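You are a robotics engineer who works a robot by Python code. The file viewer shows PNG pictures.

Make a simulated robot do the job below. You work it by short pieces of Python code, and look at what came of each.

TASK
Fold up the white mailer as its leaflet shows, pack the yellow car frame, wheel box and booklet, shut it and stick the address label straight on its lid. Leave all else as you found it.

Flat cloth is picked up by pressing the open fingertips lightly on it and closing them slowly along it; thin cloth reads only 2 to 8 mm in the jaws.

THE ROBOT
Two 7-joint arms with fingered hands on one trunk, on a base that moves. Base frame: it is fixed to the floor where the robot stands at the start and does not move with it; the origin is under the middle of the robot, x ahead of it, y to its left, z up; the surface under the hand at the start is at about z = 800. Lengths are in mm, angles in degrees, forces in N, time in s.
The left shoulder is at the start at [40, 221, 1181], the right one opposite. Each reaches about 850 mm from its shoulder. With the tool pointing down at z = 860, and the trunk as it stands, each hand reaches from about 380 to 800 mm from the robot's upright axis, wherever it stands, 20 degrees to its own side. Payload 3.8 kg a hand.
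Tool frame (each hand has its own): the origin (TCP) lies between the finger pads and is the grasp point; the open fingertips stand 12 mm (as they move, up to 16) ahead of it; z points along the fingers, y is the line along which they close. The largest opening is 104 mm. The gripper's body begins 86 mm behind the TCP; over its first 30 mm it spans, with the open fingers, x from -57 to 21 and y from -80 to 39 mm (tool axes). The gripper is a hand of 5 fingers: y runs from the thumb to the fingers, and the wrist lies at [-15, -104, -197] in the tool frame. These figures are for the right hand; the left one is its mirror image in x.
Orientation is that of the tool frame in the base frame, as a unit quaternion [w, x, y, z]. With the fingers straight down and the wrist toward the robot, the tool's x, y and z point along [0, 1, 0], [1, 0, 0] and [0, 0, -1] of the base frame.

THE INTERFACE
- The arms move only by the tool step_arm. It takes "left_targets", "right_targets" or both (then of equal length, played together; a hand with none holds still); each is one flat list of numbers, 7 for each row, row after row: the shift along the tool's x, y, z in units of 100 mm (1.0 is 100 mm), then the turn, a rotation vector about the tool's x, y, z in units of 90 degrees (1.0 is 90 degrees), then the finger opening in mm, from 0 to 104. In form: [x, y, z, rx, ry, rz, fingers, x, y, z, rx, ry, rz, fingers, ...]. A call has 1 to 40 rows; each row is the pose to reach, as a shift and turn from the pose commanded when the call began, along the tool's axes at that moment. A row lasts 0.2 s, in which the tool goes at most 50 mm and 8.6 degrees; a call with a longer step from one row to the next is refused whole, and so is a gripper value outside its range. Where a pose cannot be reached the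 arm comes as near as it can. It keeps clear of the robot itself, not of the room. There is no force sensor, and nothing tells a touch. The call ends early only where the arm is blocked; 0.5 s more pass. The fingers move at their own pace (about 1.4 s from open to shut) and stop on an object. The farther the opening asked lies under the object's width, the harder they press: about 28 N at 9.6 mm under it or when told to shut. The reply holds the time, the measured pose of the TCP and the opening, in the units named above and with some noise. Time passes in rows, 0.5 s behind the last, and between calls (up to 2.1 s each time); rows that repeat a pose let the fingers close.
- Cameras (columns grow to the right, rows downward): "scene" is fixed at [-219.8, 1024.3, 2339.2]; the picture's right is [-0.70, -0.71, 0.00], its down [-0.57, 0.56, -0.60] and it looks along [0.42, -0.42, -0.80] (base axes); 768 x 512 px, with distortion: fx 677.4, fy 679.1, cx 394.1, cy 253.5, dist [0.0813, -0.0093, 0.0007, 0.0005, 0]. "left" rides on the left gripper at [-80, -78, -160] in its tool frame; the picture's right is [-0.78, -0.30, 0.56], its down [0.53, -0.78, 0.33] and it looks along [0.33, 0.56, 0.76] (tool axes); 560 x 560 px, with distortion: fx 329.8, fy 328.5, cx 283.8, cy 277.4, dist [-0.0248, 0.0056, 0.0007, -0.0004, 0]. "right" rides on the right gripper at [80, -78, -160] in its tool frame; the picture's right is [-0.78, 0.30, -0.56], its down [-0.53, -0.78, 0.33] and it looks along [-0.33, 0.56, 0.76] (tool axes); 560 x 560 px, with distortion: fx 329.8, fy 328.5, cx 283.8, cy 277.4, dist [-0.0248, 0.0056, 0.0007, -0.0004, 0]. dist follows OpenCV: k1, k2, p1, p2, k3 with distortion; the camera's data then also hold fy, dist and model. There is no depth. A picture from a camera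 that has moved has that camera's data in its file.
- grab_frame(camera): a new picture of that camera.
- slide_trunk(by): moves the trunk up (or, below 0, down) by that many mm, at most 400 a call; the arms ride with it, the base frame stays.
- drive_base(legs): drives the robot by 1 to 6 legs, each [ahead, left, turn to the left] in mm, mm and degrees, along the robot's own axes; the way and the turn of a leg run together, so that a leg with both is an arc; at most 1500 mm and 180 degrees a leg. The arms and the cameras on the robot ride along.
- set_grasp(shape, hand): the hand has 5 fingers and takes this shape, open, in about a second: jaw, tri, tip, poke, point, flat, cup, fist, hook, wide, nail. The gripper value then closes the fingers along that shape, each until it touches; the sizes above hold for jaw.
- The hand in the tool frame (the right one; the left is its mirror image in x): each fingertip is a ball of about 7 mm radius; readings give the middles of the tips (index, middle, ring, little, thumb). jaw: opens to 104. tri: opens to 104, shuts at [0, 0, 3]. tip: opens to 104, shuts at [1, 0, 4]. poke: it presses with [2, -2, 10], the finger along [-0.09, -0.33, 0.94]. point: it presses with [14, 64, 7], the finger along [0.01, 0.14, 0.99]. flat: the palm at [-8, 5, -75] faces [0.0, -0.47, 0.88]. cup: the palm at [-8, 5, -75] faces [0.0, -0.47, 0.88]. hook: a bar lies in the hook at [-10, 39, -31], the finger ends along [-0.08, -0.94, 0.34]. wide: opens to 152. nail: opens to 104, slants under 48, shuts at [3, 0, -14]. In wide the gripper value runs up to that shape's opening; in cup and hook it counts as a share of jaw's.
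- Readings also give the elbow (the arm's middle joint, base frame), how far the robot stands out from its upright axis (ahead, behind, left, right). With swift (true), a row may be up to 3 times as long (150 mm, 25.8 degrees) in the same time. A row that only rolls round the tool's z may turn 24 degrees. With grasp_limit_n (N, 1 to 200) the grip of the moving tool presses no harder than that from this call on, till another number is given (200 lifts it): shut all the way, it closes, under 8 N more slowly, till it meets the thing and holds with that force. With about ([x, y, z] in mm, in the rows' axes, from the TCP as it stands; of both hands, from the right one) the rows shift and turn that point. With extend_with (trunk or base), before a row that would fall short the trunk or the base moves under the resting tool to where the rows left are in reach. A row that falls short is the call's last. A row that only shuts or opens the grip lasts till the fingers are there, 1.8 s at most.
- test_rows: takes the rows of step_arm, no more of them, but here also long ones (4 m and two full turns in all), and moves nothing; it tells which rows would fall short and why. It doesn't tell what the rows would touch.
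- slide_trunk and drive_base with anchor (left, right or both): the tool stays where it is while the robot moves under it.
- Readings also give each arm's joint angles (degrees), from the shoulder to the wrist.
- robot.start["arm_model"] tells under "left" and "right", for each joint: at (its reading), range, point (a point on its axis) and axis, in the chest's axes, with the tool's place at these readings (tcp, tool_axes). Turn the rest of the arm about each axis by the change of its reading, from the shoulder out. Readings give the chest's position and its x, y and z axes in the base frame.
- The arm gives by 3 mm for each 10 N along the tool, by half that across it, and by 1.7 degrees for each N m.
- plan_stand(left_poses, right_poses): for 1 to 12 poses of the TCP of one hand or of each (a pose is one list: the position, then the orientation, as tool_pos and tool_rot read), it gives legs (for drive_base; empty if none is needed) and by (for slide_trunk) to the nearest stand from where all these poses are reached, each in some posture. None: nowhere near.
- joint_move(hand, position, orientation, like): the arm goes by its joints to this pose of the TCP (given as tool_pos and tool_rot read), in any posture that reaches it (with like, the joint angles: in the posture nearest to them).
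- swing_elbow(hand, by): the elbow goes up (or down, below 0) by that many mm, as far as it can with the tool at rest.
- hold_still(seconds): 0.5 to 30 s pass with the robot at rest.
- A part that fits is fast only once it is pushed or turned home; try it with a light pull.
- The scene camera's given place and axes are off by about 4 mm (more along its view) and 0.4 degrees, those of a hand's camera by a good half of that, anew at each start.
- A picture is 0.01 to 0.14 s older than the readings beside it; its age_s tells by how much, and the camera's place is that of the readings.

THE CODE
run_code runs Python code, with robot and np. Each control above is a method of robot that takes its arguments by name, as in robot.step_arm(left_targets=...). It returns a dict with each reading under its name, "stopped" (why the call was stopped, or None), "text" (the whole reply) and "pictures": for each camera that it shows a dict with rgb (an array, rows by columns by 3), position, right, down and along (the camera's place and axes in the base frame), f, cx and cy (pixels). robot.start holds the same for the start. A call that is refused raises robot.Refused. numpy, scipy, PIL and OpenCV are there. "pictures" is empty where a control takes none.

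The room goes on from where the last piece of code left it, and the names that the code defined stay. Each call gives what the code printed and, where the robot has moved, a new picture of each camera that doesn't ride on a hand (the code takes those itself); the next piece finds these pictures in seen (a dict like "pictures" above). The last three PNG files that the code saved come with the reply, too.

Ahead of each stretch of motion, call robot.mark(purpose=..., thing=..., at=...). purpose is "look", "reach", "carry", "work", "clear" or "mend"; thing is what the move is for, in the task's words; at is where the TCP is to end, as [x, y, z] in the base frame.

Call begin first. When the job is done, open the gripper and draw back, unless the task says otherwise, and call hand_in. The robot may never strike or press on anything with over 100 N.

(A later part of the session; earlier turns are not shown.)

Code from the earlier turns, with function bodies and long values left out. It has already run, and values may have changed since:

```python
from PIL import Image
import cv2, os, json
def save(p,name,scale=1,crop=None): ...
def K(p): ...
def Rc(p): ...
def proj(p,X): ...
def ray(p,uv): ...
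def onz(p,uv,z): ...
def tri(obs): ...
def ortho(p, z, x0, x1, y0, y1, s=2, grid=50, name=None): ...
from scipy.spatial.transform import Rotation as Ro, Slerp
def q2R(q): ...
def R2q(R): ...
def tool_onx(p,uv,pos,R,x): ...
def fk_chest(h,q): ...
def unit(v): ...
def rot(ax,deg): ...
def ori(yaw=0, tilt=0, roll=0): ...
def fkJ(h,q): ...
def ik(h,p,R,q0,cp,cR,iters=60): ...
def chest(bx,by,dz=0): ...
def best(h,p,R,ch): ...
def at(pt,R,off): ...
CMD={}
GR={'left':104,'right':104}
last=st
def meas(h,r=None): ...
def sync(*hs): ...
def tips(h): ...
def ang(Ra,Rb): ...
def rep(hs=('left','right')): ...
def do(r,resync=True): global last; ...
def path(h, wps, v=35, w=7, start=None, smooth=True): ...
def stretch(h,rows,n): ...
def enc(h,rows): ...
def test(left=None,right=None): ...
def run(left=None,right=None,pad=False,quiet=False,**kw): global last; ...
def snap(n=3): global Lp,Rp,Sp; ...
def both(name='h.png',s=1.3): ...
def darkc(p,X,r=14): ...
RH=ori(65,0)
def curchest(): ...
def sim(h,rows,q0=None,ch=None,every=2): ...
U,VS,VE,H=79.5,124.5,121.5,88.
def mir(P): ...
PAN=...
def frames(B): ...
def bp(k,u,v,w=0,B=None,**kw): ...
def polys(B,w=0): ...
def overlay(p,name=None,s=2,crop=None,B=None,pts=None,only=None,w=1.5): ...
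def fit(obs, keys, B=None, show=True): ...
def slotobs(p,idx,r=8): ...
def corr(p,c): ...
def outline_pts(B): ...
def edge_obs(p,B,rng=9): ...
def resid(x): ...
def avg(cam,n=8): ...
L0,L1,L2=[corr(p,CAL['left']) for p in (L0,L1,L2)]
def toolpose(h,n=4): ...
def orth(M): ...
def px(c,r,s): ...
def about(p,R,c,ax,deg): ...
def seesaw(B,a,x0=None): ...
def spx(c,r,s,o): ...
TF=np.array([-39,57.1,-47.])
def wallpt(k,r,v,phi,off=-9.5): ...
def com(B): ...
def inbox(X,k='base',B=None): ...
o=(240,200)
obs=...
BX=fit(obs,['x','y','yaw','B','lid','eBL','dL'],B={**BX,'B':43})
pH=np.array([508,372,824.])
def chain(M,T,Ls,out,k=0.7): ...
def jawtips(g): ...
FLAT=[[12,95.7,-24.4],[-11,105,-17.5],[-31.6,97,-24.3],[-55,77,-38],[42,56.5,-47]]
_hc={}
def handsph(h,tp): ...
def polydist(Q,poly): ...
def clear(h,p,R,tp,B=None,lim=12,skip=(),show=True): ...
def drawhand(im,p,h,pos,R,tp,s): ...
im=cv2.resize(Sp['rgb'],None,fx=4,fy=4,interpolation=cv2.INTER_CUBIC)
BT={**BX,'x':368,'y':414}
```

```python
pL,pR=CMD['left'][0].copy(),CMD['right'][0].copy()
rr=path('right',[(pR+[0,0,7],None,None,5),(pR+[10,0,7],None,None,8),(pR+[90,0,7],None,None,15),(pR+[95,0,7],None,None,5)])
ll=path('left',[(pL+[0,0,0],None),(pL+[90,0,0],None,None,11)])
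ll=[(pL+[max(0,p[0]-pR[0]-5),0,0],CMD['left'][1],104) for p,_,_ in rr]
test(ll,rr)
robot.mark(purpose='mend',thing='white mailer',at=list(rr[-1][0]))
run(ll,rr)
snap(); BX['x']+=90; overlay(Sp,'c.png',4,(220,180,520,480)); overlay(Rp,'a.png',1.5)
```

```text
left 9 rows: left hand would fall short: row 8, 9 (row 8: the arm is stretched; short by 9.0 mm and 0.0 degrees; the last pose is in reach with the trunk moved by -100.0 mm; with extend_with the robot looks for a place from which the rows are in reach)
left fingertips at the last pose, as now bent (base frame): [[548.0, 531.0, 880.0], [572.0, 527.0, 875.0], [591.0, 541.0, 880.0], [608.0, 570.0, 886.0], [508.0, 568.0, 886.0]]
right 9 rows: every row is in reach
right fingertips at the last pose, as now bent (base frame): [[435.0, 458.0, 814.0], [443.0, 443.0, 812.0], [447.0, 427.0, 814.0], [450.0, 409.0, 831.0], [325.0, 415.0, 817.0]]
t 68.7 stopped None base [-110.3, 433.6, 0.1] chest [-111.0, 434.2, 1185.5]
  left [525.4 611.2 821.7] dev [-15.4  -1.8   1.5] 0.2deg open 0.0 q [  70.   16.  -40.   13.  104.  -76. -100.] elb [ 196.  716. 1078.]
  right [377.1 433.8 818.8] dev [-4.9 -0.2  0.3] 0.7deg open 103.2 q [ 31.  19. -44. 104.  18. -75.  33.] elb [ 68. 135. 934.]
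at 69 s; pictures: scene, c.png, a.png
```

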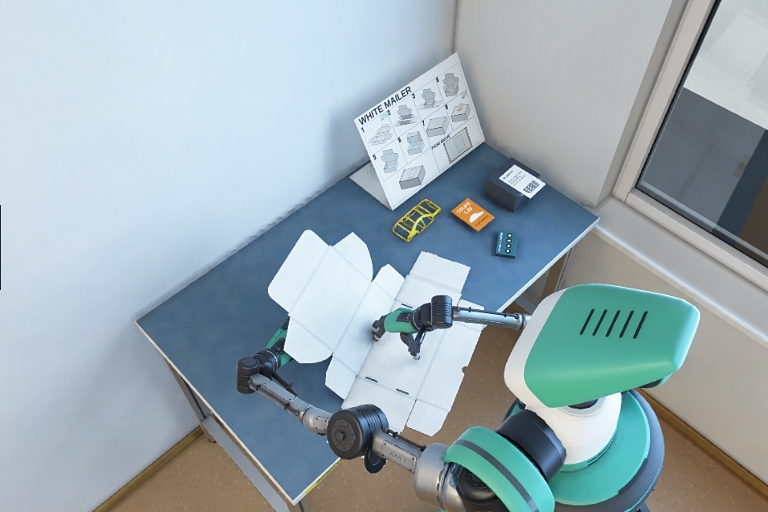

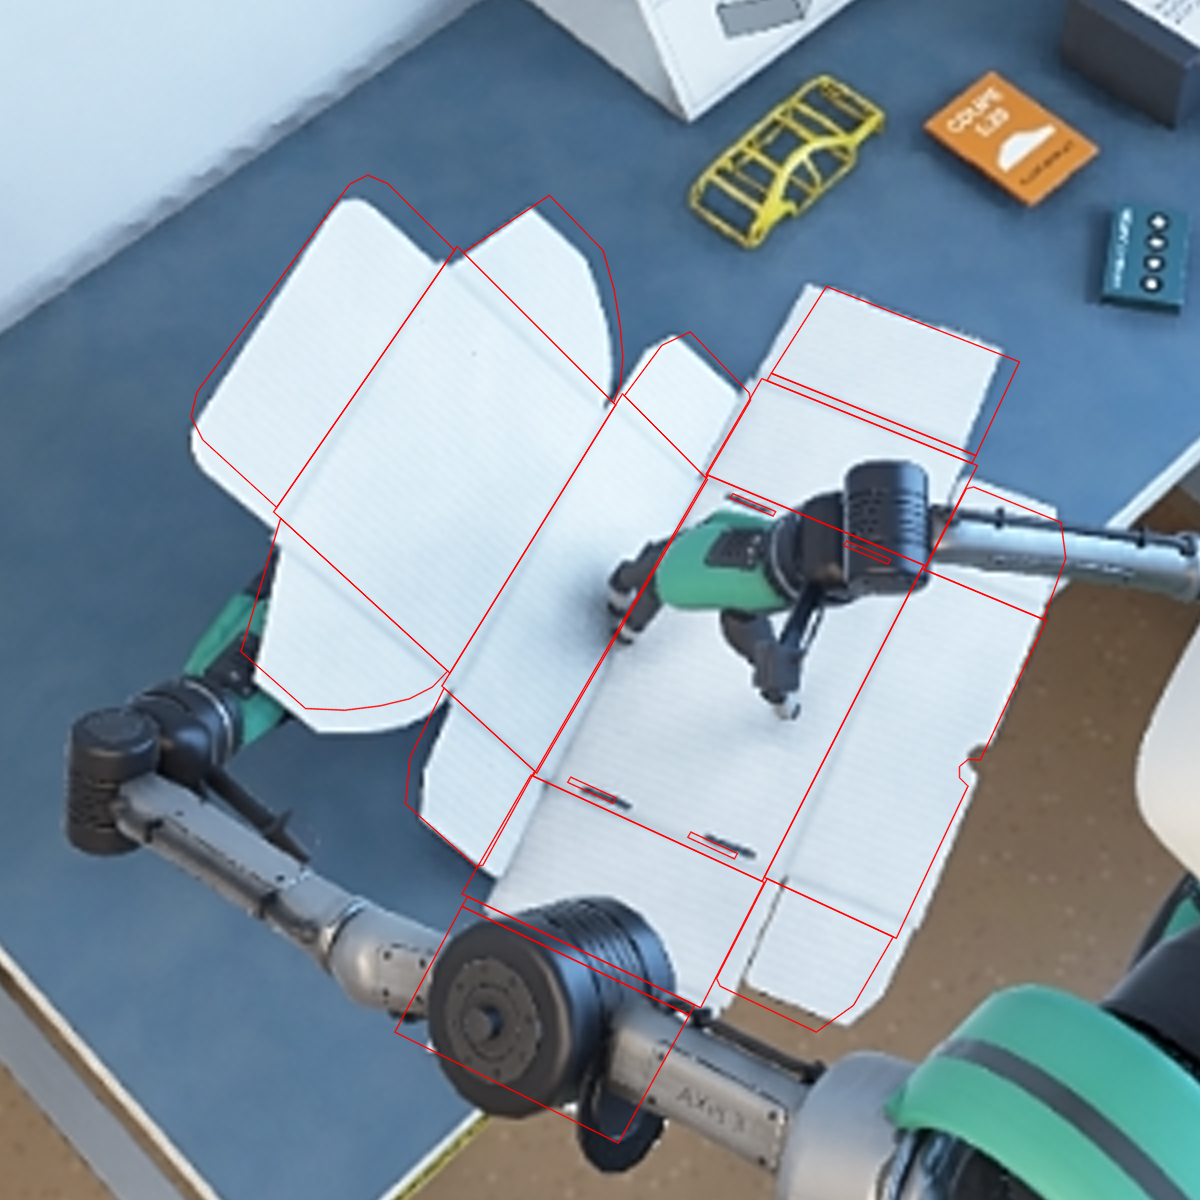

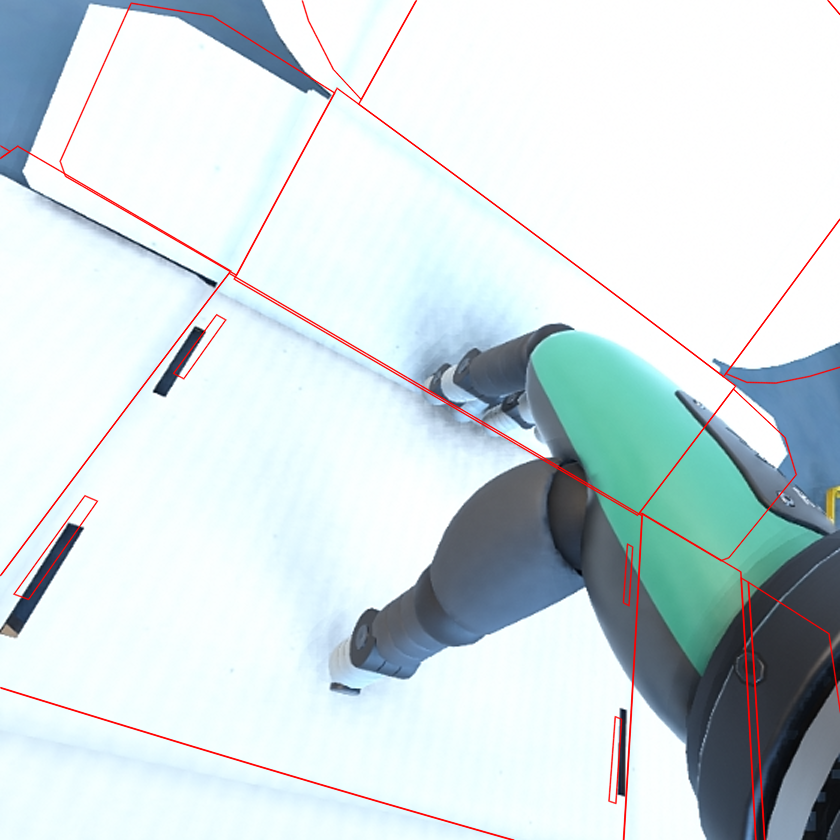

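```python
sync()
def test(left=None,right=None,verbose=False):
    ok=True
    for h,rows in (('left',left),('right',right)):
        if rows:
            k=int(np.ceil(len(rows)/40)); rr=rows[::-1][::k][::-1]
            t=robot.test_rows(**{h+'_targets':enc(h,rr)})['text']; g='every row is in reach' in t; ok&=g
            print(h,len(rows),'rows:', t if verbose else t.split('\n')[0])
    return ok
o=(220,180)
obs=[(Sp,'base',(42,116.7,1.4),spx(606,798,4,o)),(Sp,'base',(-42,116.7,1.4),spx(730,846,4,o)),(Sp,'base',(42,-116.7,1.4),spx(748,505,4,o)),
(Sp,'iR',(74,-305),spx(808,284,4,o)),(Sp,'iR',(-74,-305),spx(1003,350,4,o)),
(Sp,'dR',(U+H+122,-190.5),spx(533,207,4,o)),(Sp,'dL',(U+H+122,190.5),spx(254,682,4,o)),(Sp,'eBR',(U+69,-195.5),spx(679,334,4,o)),(Sp,'eBL',(U+69,195.5),spx(422,817,4,o)),
(Sp,'lid',(U+H+155,111.5),spx(272,531,4,o)),(Sp,'lid',(U+H+155,-111.5),spx(440,262,4,o)),(Rp,'base',(42,116.7,1.4),px(179,361,1.5)),(Rp,'base',(-42,116.7,1.4),px(42,580,1.5)),(Rp,'base',(-42,-116.7,1.4),px(623,753,1.5))]
BX=fit(obs,['x','y','yaw','B','lid']); print(inbox(tips('left'),'lid'))
def sidehold(u,v,yaw,lean,g=104,press=3.,h='right',B=None):
    B=B or BX; s=1 if h=='right' else -1; tp=np.array(jawtips(g))*[s,1,1]
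    R=rot([0,0,1],B['yaw'])@rot([0,1,0],-lean)@ori(s*yaw,0)
    J=tp@R.T; dz=J[0,2]-J[4,2]; R=rot(np.cross([0,0,1],J[0]-J[4]),np.degrees(np.arcsin((dz+.3)/np.linalg.norm(J[0]-J[4]))))@R
    return at(bp('base',u,v,9.2-press,B=B),R,(tp[0]+tp[4])/2),R
pS,RS=sidehold(-42,8,90,48)
for a in (125,135,145): clear('right',pS,RS,jawtips(104),{**BX,'B':a},lim=15)
pR,RR=CMD['right']
rr=path('right',[(pR+[-12,-3,14],None,None,15),(pS+[5,0,30],Slerp([0,1],Ro.from_matrix([RR,RS]))(.6).as_matrix()),(pS+[0,0,14],RS),(pS,RS,None,4)],w=8)
for r in rr[::2]: clear('right',r[0],r[1],jawtips(104),lim=5)
Rb3=ori(-87+BX['yaw'],21)
ll=path('left',[(at(wallpt('B',125+(a-44)*.7,95,a),Rb3,TF),Rb3,None,14) for a in (52,60,70,80,90,100,110,120,128)])
for a,r in zip(np.linspace(50,128,len(ll)),ll): pass
test(ll,rr)
for a in (52,70,90,110,128,140): clear('left',at(wallpt('B',125+(a-44)*.7,95,a),Rb3,TF),Rb3,FLAT,{**BX,'B':a},lim=15)
```

```text
{'x': 363.9, 'y': 412.5, 'yaw': 22.4, 'B': 47.4, 'lid': -5.3} res [-0.3  0.3 -0.3  0.7 -0.1  0.2 -0.3  0.4  0.1  0.5 -0.5 -0.3 -0.8 -0.9 -0.1  0.3  0.4  1.4  0.7  1.4  0.5 -0.1  1.1  0.7  0.7  0.4 -2.8 -0.2]
[[222.8  44.5 -33.3]
 [233.7  30.7 -49.6]
 [254.7  36.9 -60.9]
 [278.1  57.  -74.6]
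 [215.4  90.1 -16.7]]
{'base': ('thumb3', -3), 'table': ('thumb3', 0)}
{'base': ('thumb3', -3), 'table': ('thumb3', 0)}
{'base': ('thumb3', -3), 'lid': ('palm', 1), 'tuck': ('wrist', 1), 'table': ('thumb3', 0)}
{}
{}
{}
{}
{}
{}
{}
{}
{'base': ('thumb3', 1), 'table': ('thumb3', 4)}
left 18 rows: every row is in reach
right 18 rows: every row is in reach
{'lid': ('thumb3', -7), 'dL': ('thenar', -11)}
{'lid': ('thumb3', -9), 'dL': ('thumb2', -11)}
{'lid': ('thumb3', -9), 'dL': ('thumb2', -11)}
{'lid': ('thumb3', -8), 'dL': ('thumb2', -12)}
{'lid': ('thumb3', -7), 'dL': ('thumb2', -11)}
{'lid': ('thumb3', -7), 'dL': ('thumb2', -12)}
at 69 s; pictures: scene
```

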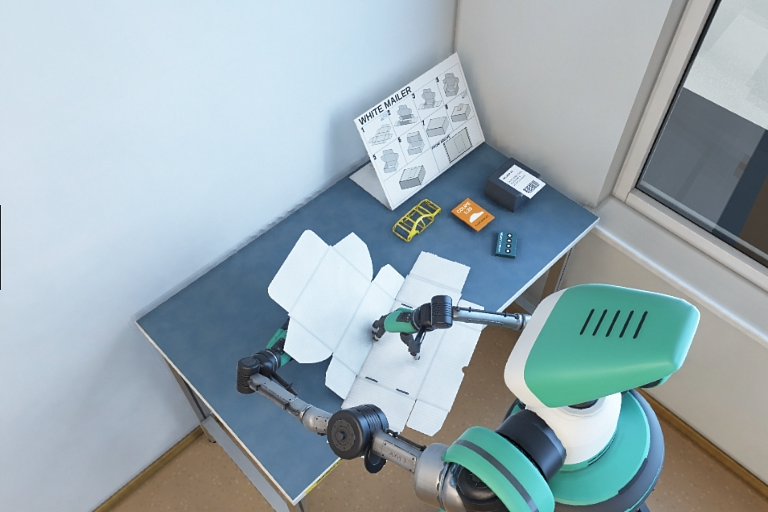

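```python
pS,RS=sidehold(-30,12,88,38,press=3.5)
clear('right',pS,RS,jawtips(104),{**BX,'B':125},lim=15)
rr=path('right',[(pR+[-12,-3,14],None,None,15),(pS+[5,0,28],Slerp([0,1],Ro.from_matrix([RR,RS]))(.6).as_matrix()),(pS+[0,0,14],RS),(pS,RS,None,4)],w=8)
robot.mark(purpose='reach',thing='white mailer: base',at=list(pS))
run(None,rr); print(inbox(tips('right')))
Rb3=ori(-91+BX['yaw'],21)
def lp(a): return at(wallpt('B',130+(a-44)*.7,92,a),Rb3,TF)
ll=path('left',[(lp(a),Rb3,None,14) for a in (52,60,70,80,90)])
robot.mark(purpose='work',thing='white mailer: back wall',at=list(lp(114)))
if test(ll): run(ll)
print(inbox(tips('right')))
snap(); BX.update(B=88,lid=2); overlay(Sp,'c.png',4,(240,180,540,480)); overlay(Rp,'a.png',1.5); overlay(Lp,'b.png',1.5)
```

```text
{'base': ('thumb3', -4), 'table': ('thumb3', -1)}
t 72.8 stopped None base [-110.3, 433.6, 0.1] chest [-111.4, 434.0, 1185.6]
  left [525.1 610.8 821.9] dev [-0.3 -0.4  0.2] 0.1deg open 0.0 q [  71.   15.  -40.   12.  104.  -76. -100.] elb [ 196.  715. 1077.]
  right [331.3 411.  812.7] dev [-0.6 -1.1  1.1] 0.5deg open 103.2 q [ 44.  49. -66. 110.  77. -35. -80.] elb [  69.   11. 1021.]
[[-32.5  69.2   7.2]
 [-17.4  69.5  17.2]
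 [ -7.6  69.3  30.4]
 [ -7.4  65.4  55.7]
 [-30.8 -49.1   8.4]]
left 10 rows: every row is in reach
t 75.3 stopped None base [-110.2, 433.6, 0.1] chest [-110.5, 434.0, 1186.6]
  left [436.5 583.1 899.6] dev [2.2 3.5 0.4] 0.4deg open 0.0 q [ 41.  43. -33.  88.  97. -61. -56.] elb [  74.  839. 1011.]
  right [333.3 412.1 814.2] dev [1.4 0.  2.6] 0.1deg open 97.8 q [ 44.  49. -66. 111.  76. -36. -79.] elb [  70.   12. 1022.]
[[-30.   69.4   8.2]
 [-15.   69.8  18.3]
 [ -5.3  69.7  31.5]
 [ -5.1  66.   56.8]
 [-28.4 -47.4   8.5]]
at 76 s; pictures: scene, c.png, a.png, b.png
```

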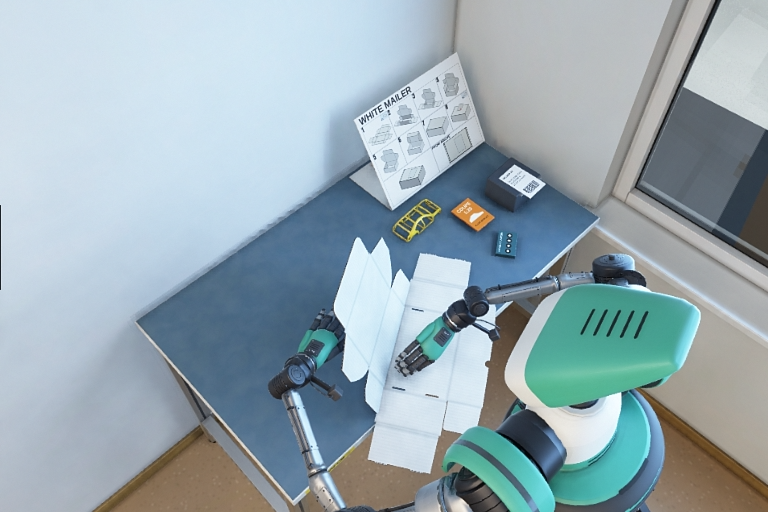

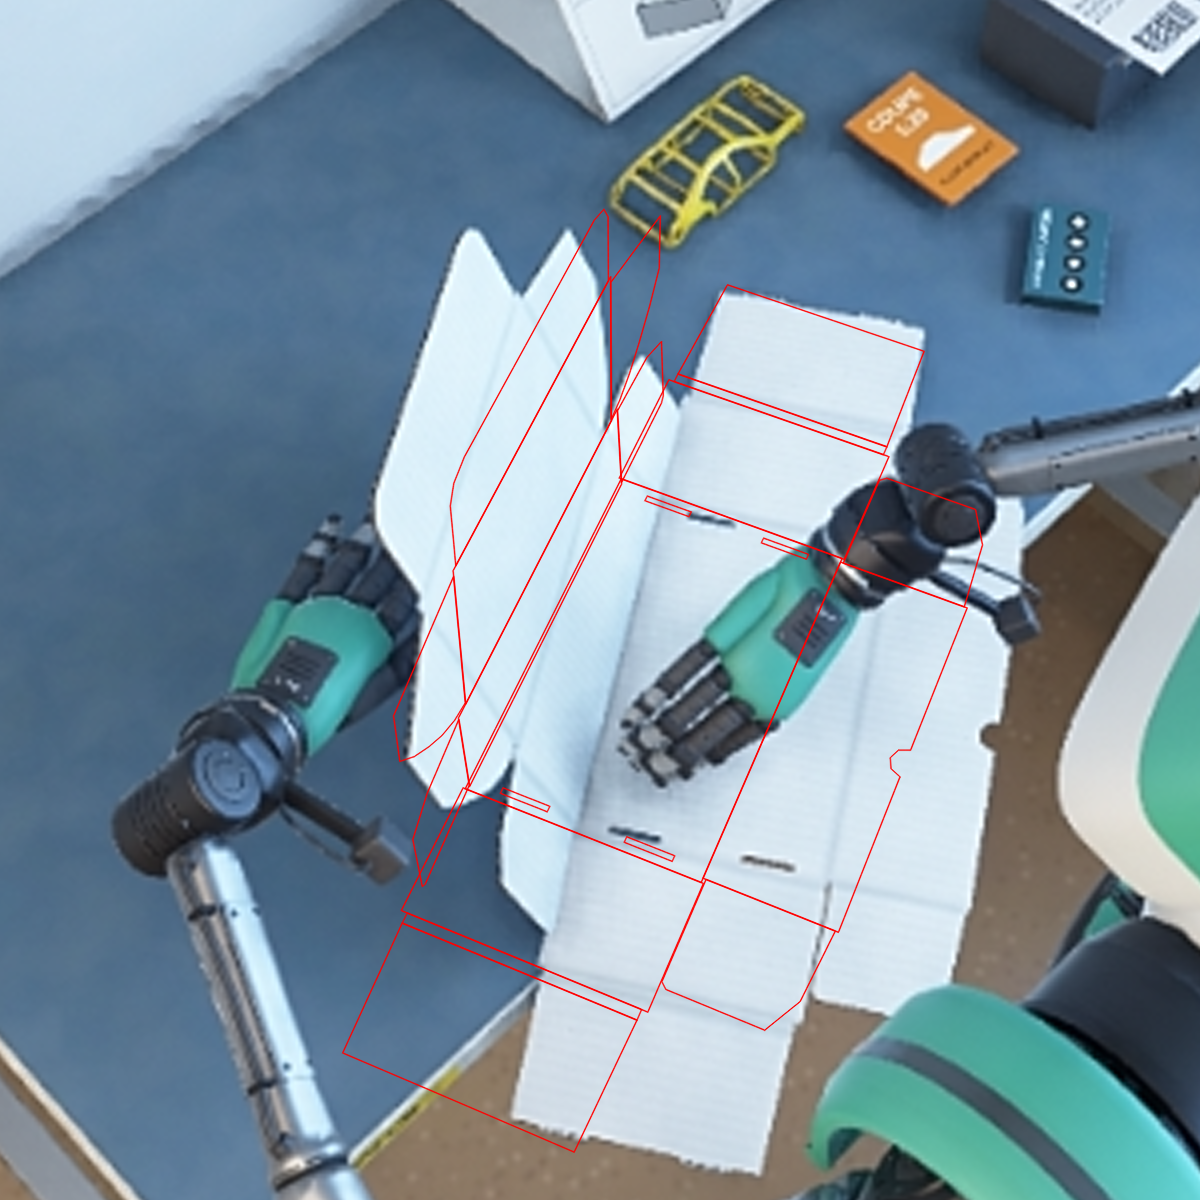

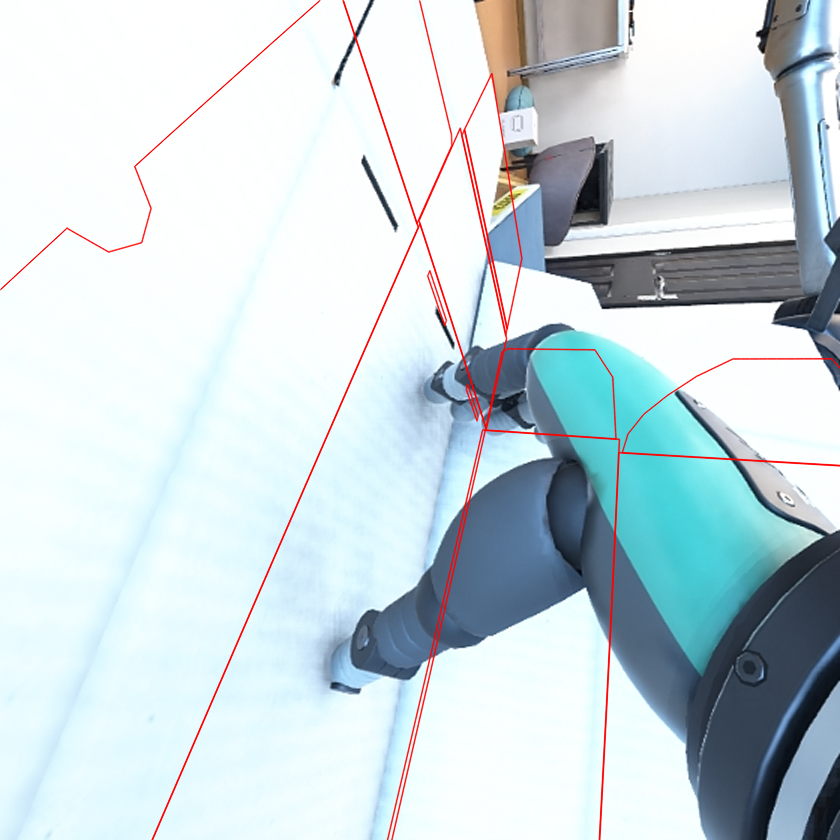

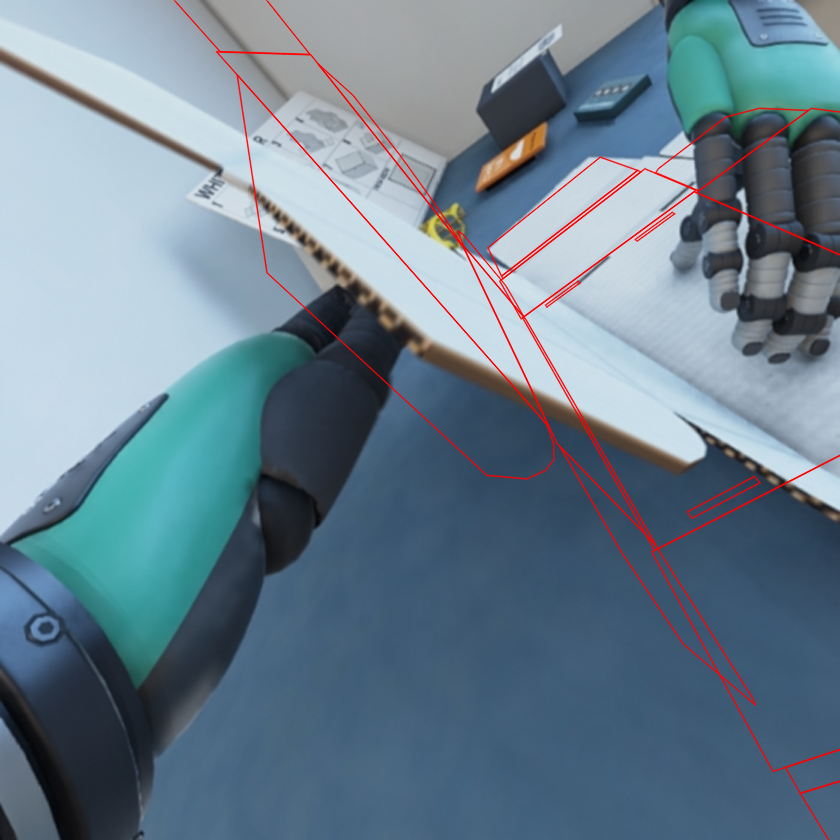

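```python
o=(240,180)
obs=[(Sp,'base',(42,116.7,1.4),spx(636,833,4,o)),(Sp,'base',(-42,116.7,1.4),spx(768,863,4,o)),(Sp,'base',(42,-116.7,1.4),spx(711,519,4,o)),
(Sp,'iR',(74,-305),spx(724,291,4,o)),(Sp,'iR',(-74,-305),spx(924,328,4,o)),(Sp,'iL',(74,305),spx(513,1119,4,o)),(Sp,'iL',(-74,305),spx(761,1173,4,o)),
(Sp,'dR',(U+H+122,-190.5),spx(568,228,4,o)),(Sp,'dL',(U+H+122,190.5),spx(406,757,4,o)),(Sp,'dL',(U+H+68,190.5),spx(446,808,4,o)),(Sp,'eBR',(U+69,-195.5),spx(641,353,4,o)),(Sp,'eBL',(U+69,195.5),spx(501,884,4,o)),
(Sp,'lid',(U+H+155,111.5),spx(418,608,4,o)),(Sp,'lid',(U+H+155,-111.5),spx(518,292,4,o)),(Rp,'base',(-42,116.7,1.4),px(380,193,1.5)),(Lp,'dL',(U+H+122,190.5),px(424,346,1.5)),(Lp,'dL',(U+H+68,190.5),px(683,468,1.5))]
BX=fit(obs,['x','y','yaw','B','lid','dL'],B={**BX,'yaw':32,'x':310,'B':75}); print(inbox(tips('left'),'lid'),inbox(tips('right')),com(BX))
clear('right',*meas('right'),jawtips(104));clear('left',*meas('left'),FLAT)
print(last['left_fingertips'],last['right_fingertips'])
```

```text
{'x': 321.3, 'y': 382.5, 'yaw': 33.0, 'B': 60.7, 'lid': 10.8, 'dL': 2.8} res [ 0.1  0.3  0.5 -0.3 -0.3 -0.  -1.7  0.1 -0.2 -0.1  0.1  0.4  1.2  0.9 -2.9 -0.2 -0.3  0.6 -1.5 -0.2 -2.5  0.6 -1.6  0.8 -1.  -0.9 -2.2  0.1 -5.1 -3.9 -2.8
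 -3.3 -0.1  2.3]
[[259.3  29.1 -28.2]
 [260.7  14.2 -46.9]
 [273.6  18.9 -67.3]
 [287.8  37.5 -91.7]
 [261.8  76.9  -9.5]] [[ 35.4  75.7   8.2]
 [ 50.2  73.3  18.3]
 [ 59.8  71.4  31.5]
 [ 59.3  67.7  56.8]
 [ 15.4 -39.4   8.5]] (np.float64(0.2314625), array([358.1, 406.4, 860.3]))
{'base': ('thumb3', -1), 'table': ('thumb3', 2)}
{'lid': ('thumb3', -4), 'dL': ('thumb2', 2)}
[[-11.2, 95.3, -24.0], [9.6, 103.8, -15.6], [31.6, 97.1, -24.3], [55.0, 76.9, -38.0], [-37.4, 57.8, -47.5]] [[6.8, 57.8, 3.5], [-11.2, 59.0, 4.9], [-27.0, 59.7, 0.5], [-42.9, 57.0, -19.4], [-0.1, -58.8, 2.7]]
at 76 s; pictures: none, as the robot has not moved
```

```python
FR=np.array(FLAT); RF=ori(BX['yaw']+20,-2)
def rfp(u,v,w): return at(bp('base',u,v,w),RF,FR[1])
Rb3=ori(-91+BX['yaw'],21)
ll=path('left',[(at(wallpt('B',150,88,50),Rb3,TF),Rb3,None,14),(at(wallpt('B',118,85,41),Rb3,TF),Rb3,None,14)])
pR,RR=CMD['right']
rr=path('right',[(pR+[-3,-3,18],None,None,10),(rfp(45,80,45),RF)],w=8)
for r in rr: clear('right',r[0],r[1],jawtips(104),lim=8)
clear('right',*rr[-1][:2],FLAT,lim=30)
for a in (110,120,125): clear('right',rfp(66,84,8),RF,FLAT,{**BX,'B':a,'lid':5},lim=10)
test(ll,rr+path('right',[(rfp(72,84,3),RF)],start=rr[-1][:2]))
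```

```text
{'base': ('thumb3', 6)}
{}
{}
{}
{}
{}
{}
{}
{}
{}
{}
{}
{'base': ('middle3', 0), 'B': ('ring3', -1), 'table': ('middle3', 2)}
{'base': ('middle3', 0), 'B': ('ring2', -5), 'lid': ('little1', 5), 'table': ('middle3', 2)}
{'base': ('middle3', 0), 'B': ('little2', -9), 'lid': ('little1', -1), 'tuck': ('wrist', -7), 'table': ('middle3', 2)}
left 8 rows: every row is in reach
right 13 rows: every row is in reach
at 78 s; pictures: scene
```

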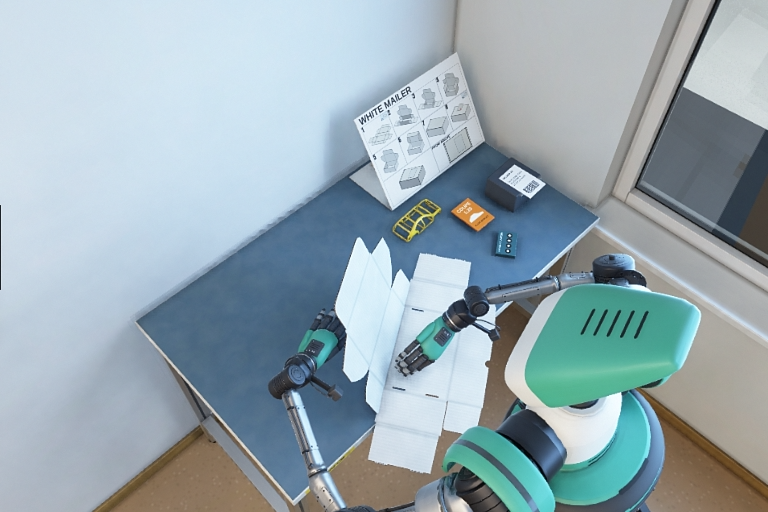

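```python
RF=ori(BX['yaw']+16,5)
rr=path('right',[(pR+[-3,-3,18],None,None,10),(rfp(40,82,75),RF)],w=8)
for r in rr[-3:]: clear('right',r[0],r[1],jawtips(104),lim=8)
robot.mark(purpose='mend',thing='white mailer: back wall',at=list(rfp(72,84,3)))
if test(ll,rr):
    run(ll,rr)
    do(robot.set_grasp(shape='flat',hand='right'),False); GR['right']=104
snap(); BX.update(B=47,lid=-2); overlay(Sp,'c.png',4,(240,180,540,480)); overlay(Rp,'a.png',1.5); overlay(Lp,'b.png',1.5)
```

```text
{}
{}
{}
left 8 rows: every row is in reach
right 11 rows: every row is in reach
t 80.7 stopped None base [-110.2, 433.6, 0.1] chest [-110.1, 434.0, 1186.6]
  left [437.3 601.4 808.3] dev [2.  0.8 1.1] 0.1deg open 0.0 q [ 30.  42. -32.  85.  93. -48. -58.] elb [ 41. 840. 988.]
  right [234.9 402.6 849. ] dev [ 0.6  0.2 -0.7] 0.6deg open 98.1 q [ 24.  47. -49. 135.  33. -63.  18.] elb [ 14.  14. 982.]
at 82 s; pictures: scene, c.png, a.png, b.png
```

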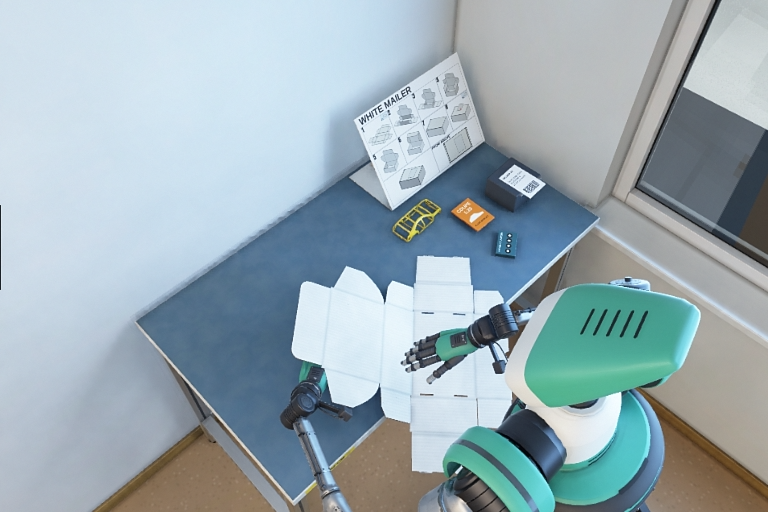

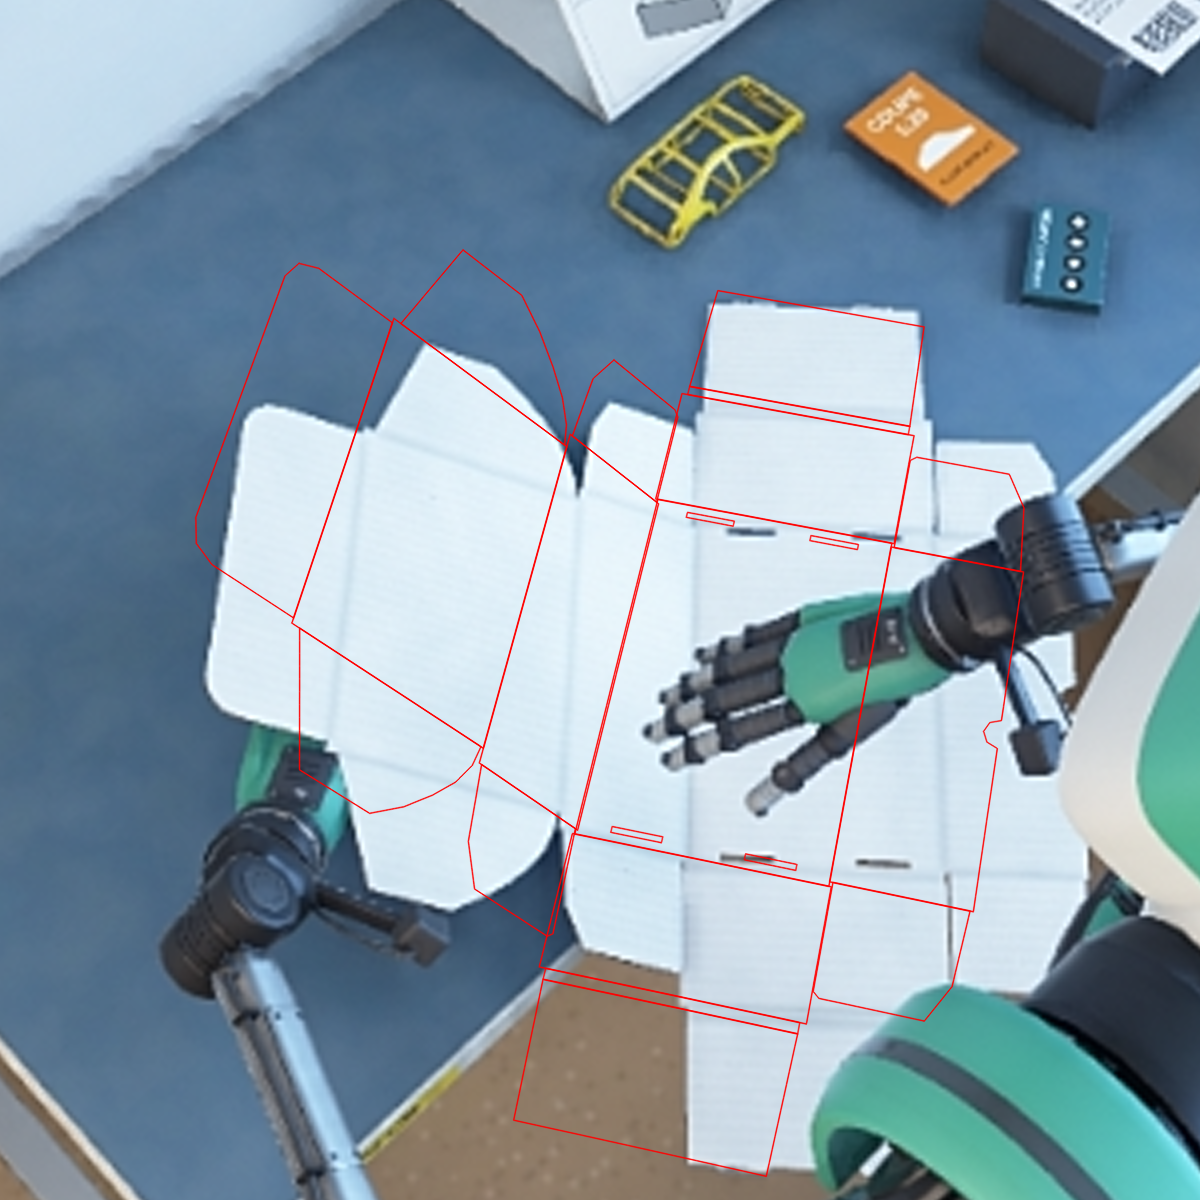

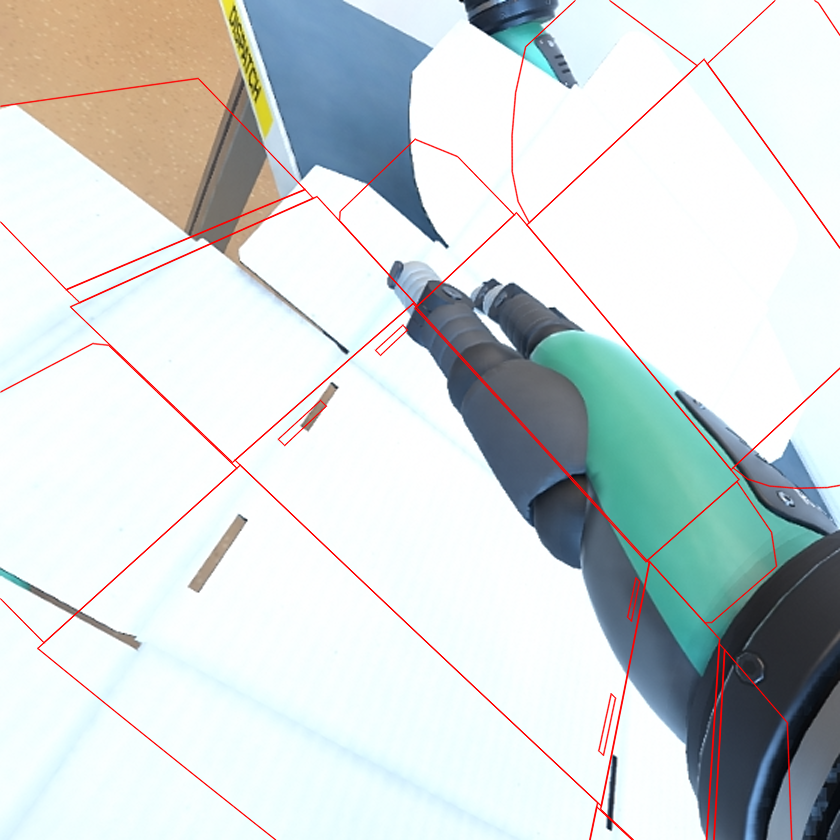

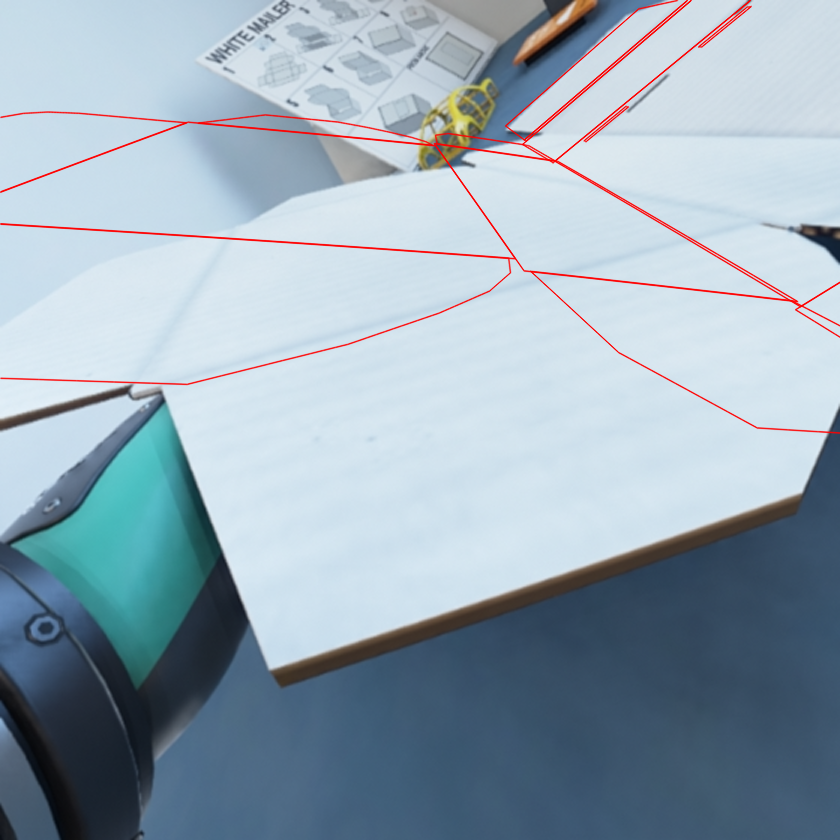

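```python
o=(240,180)
obs=[(Sp,'base',(42,116.7,1.4),spx(747,858,4,o)),(Sp,'base',(-42,116.7,1.4),spx(883,863,4,o)),(Sp,'base',(42,-116.7,1.4),spx(751,532,4,o)),(Sp,'base',(-42,-116.7,1.4),spx(876,537,4,o)),
(Sp,'iR',(74,-305),spx(708,304,4,o)),(Sp,'iR',(-74,-305),spx(920,310,4,o)),(Sp,'iL',(74,305),spx(688,1163,4,o)),
(Sp,'dR',(U+H+122,-190.5),spx(426,344,4,o)),(Sp,'dL',(U+H+122,190.5),spx(370,890,4,o)),(Sp,'dL',(U+H+68,190.5),spx(452,910,4,o)),(Sp,'eBR',(U+69,-195.5),spx(609,402,4,o)),(Sp,'eBL',(U+69,195.5),spx(585,950,4,o)),
(Sp,'lid',(U+H+155,111.5),spx(326,750,4,o)),(Sp,'lid',(U+H+155,-111.5),spx(364,429,4,o)),(Rp,'base',(-42,116.7,1.4),px(217,553,1.5)),(Rp,'base',(42,116.7,1.4),px(319,406,1.5)),(Rp,'base',(-42,-116.7,1.4),px(612,792,1.5)),
(Rp,'iL',(74,305,1.4),px(16,105,1.5)),(Rp,'eBL',(U+69,195.5,1.4),px(316,165,1.5)),(Rp,'eBL',(U+6,195.5,1.4),px(240,248,1.5)),
(Lp,'dL',(U+H+122,190.5,1.4),px(271,670,1.5)),(Lp,'dL',(U+H+68,190.5,1.4),px(802,493,1.5)),(Lp,'dL',(U+H+149,111.5,1.4),px(162,386,1.5))]
BX=fit(obs,['x','y','z','yaw','pitch','roll','B','lid','dL'],B={**BX,'yaw':44,'x':275,'y':350,'B':25}); print(inbox(tips('left'),'lid'),inbox(tips('right')),com(BX))
clear('left',*meas('left'),FLAT)
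overlay(Sp,'c.png',4,(240,180,540,480))
```

```text
{'x': 282.7, 'y': 350.6, 'z': 802.0, 'yaw': 43.2, 'pitch': 0.0, 'roll': -0.7, 'B': 27.6, 'lid': 1.3, 'dL': 1.3} res [ 0.6 -0.   0.8  0.1  0.5 -0.5  0.8 -0.7  0.6 -0.9 -0.  -0.7  0.5  0.9 -1.3 -0.1 -0.9  0.2 -0.2  0.6  0.2 -0.3 -0.1  0.8  0.2  0.2 -0.1  0.2  0.4  0.7 -0.2
  0.8 -0.  -0.6 -2.8  0.2 -3.5  2.4 -3.9  3.5 -1.4  1.2 -1.6 -0.7  1.4 -1.2]
[[266.1  -0.5 -28.7]
 [280.5 -15.5 -41.3]
 [303.  -10.3 -48.1]
 [329.9   8.4 -56.4]
 [252.3  47.8 -11.1]] [[ 92.8  91.5  80.9]
 [104.3  71.2  75. ]
 [ 97.   48.5  76.5]
 [ 76.2  23.3  86.2]
 [ 43.1 122.2  98.2]] (np.float64(0.2314625), array([336.9, 402.1, 832.7]))
{'lid': ('palm', -3), 'tuck': ('palm', 4), 'dL': ('palm', -3)}
at 82 s; pictures: c.png
```

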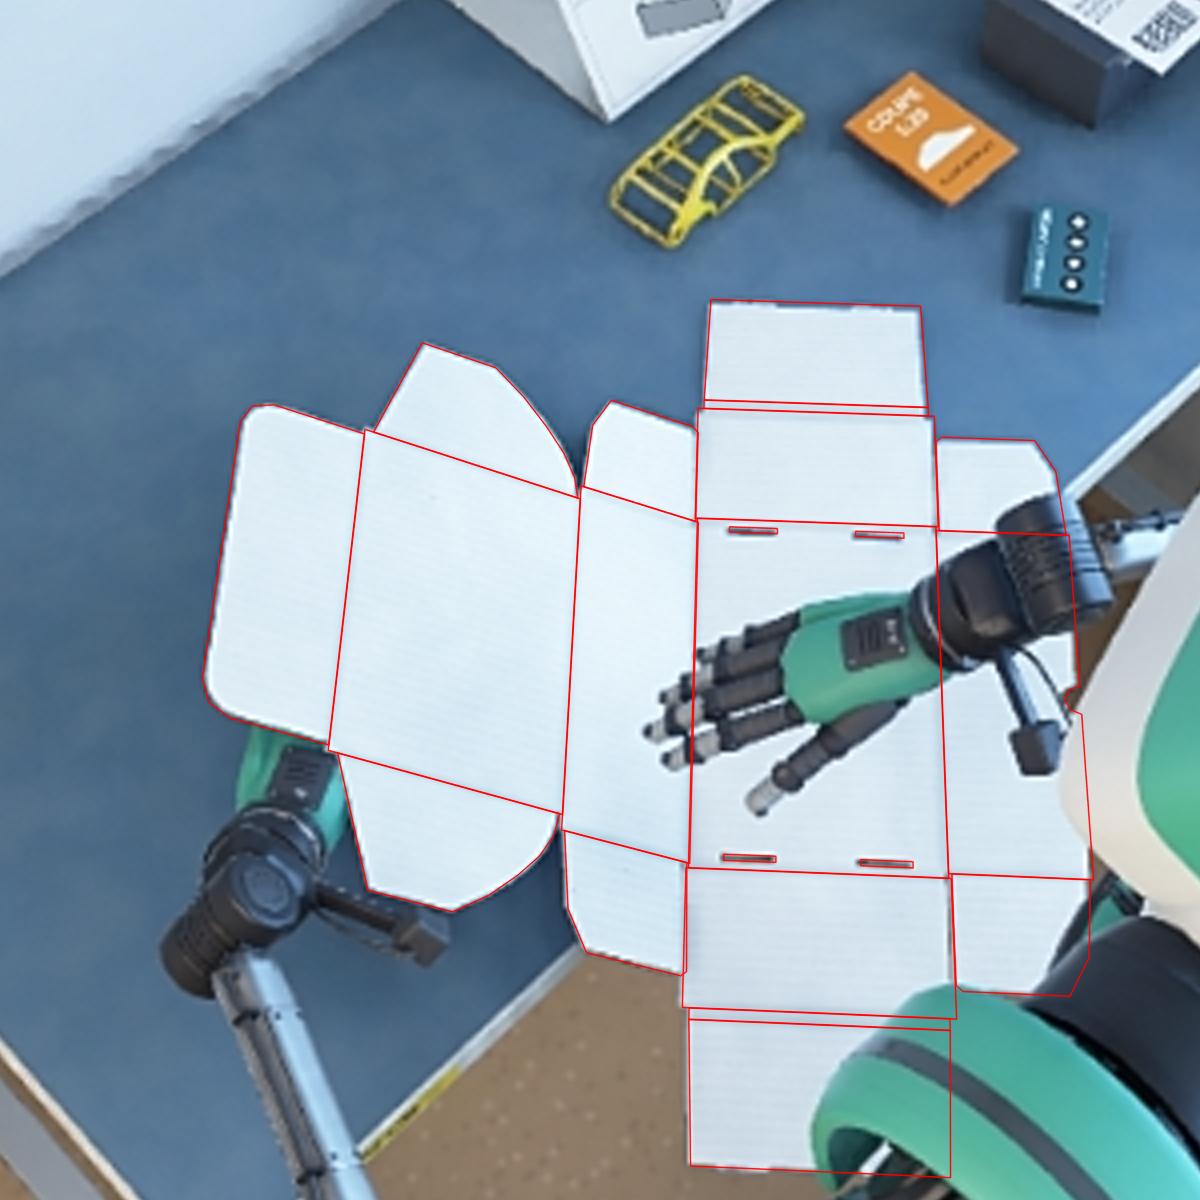

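```python
BX.update(z=801.3,pitch=0,roll=0,dL=0)
FRm=np.array(last['right_fingertips']); print(FRm)
RF=ori(BX['yaw']+8,-12)
def rfp(u,v,w): return at(bp('base',u,v,w),RF,FR[1])
rr=path('right',[(rfp(74,62,22),RF,None,20),(rfp(76,60,6),RF,None,6)])
print(bp('base',76,60,0)); clear('right',*rr[-1][:2],FLAT,lim=8)
pL,RL=CMD['left']; vdir=rot([0,0,1],BX['yaw'])@np.array([0,1,0.])
ll=path('left',[(pL+[0,0,-25]+vdir*10,None,None,10),(pL+[0,0,-40]+vdir*60,None,None,20),(pL+[40,30,-40]+vdir*150,None,None,25),(pL+[50,60,-10]+vdir*190,None,None,25)])
for r in ll[::2]: clear('left',r[0],r[1],FLAT,{**BX,'B':20},lim=8)
if test(ll,rr):
    robot.mark(purpose='mend',thing='white mailer',at=list(rr[-1][0])); run(None,rr)
    robot.mark(purpose='mend',thing='white mailer',at=list(ll[-1][0])); run(ll)
print(inbox(tips('right')),tips('left'))
snap(); BX.update(B=20,lid=0); overlay(Sp,'c.png',4,(240,180,540,480)); overlay(Rp,'a.png',1.5); overlay(Lp,'b.png',1.5)
```

```text
[[ 12.   96.1 -24.6]
 [ -9.6 104.9 -18.3]
 [-31.3  95.3 -21.1]
 [-53.9  72.9 -33.2]
 [ 48.2  51.7 -45.2]]
[297.1 446.4 801.3]
{'base': ('middle3', -2), 'B': ('middle3', -1), 'table': ('middle3', 0)}
{'lid': ('palm', -17), 'tuck': ('palm', -12), 'dL': ('palm', -18)}
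{'lid': ('palm', -6), 'tuck': ('palm', 6), 'dL': ('palm', -8)}
{'dL': ('palm', 3)}
{}
{}
{}
left 12 rows: every row is in reach
right 6 rows: every row is in reach
t 83.3 stopped None base [-110.2, 433.6, 0.1] chest [-110.2, 433.8, 1186.6]
  left [437.3 601.2 808.6] dev [2.  0.6 1.4] 0.1deg open 0.0 q [ 31.  42. -32.  85.  93. -48. -58.] elb [ 41. 840. 988.]
  right [222.7 370.1 810.4] dev [ 0.9 -0.3 -1.6] 0.7deg open 0.2 q [ 30.  44. -53. 128.  41. -77.  13.] elb [ 38.  27. 981.]
t 86.2 stopped None base [-110.2, 433.6, 0.1] chest [-111.7, 433.9, 1183.9]
  left [356.2 801.  796.9] dev [ 0.9  1.8 -0.3] 0.3deg open 0.0 q [  9.  58. -10.  78. 120. -61. -86.] elb [ -38.  900. 1024.]
  right [222.5 369.1 811.1] dev [ 0.7 -1.3 -0.9] 0.5deg open 0.2 q [ 31.  45. -54. 129.  41. -76.  14.] elb [ 38.  24. 986.]
[[ 65.2  80.6  14.3]
 [ 77.   59.5   6.9]
 [ 73.4  36.   12.4]
 [ 55.2  11.1  27.1]
 [ 25.9 104.   45. ]] [[389.1 727.1 853.8]
 [413.6 728.6 853.7]
 [426.2 748.4 854.8]
 [433.4 781.  860.3]
 [340.9 748.4 861.8]]
at 86 s; pictures: scene, c.png, a.png, b.png
```

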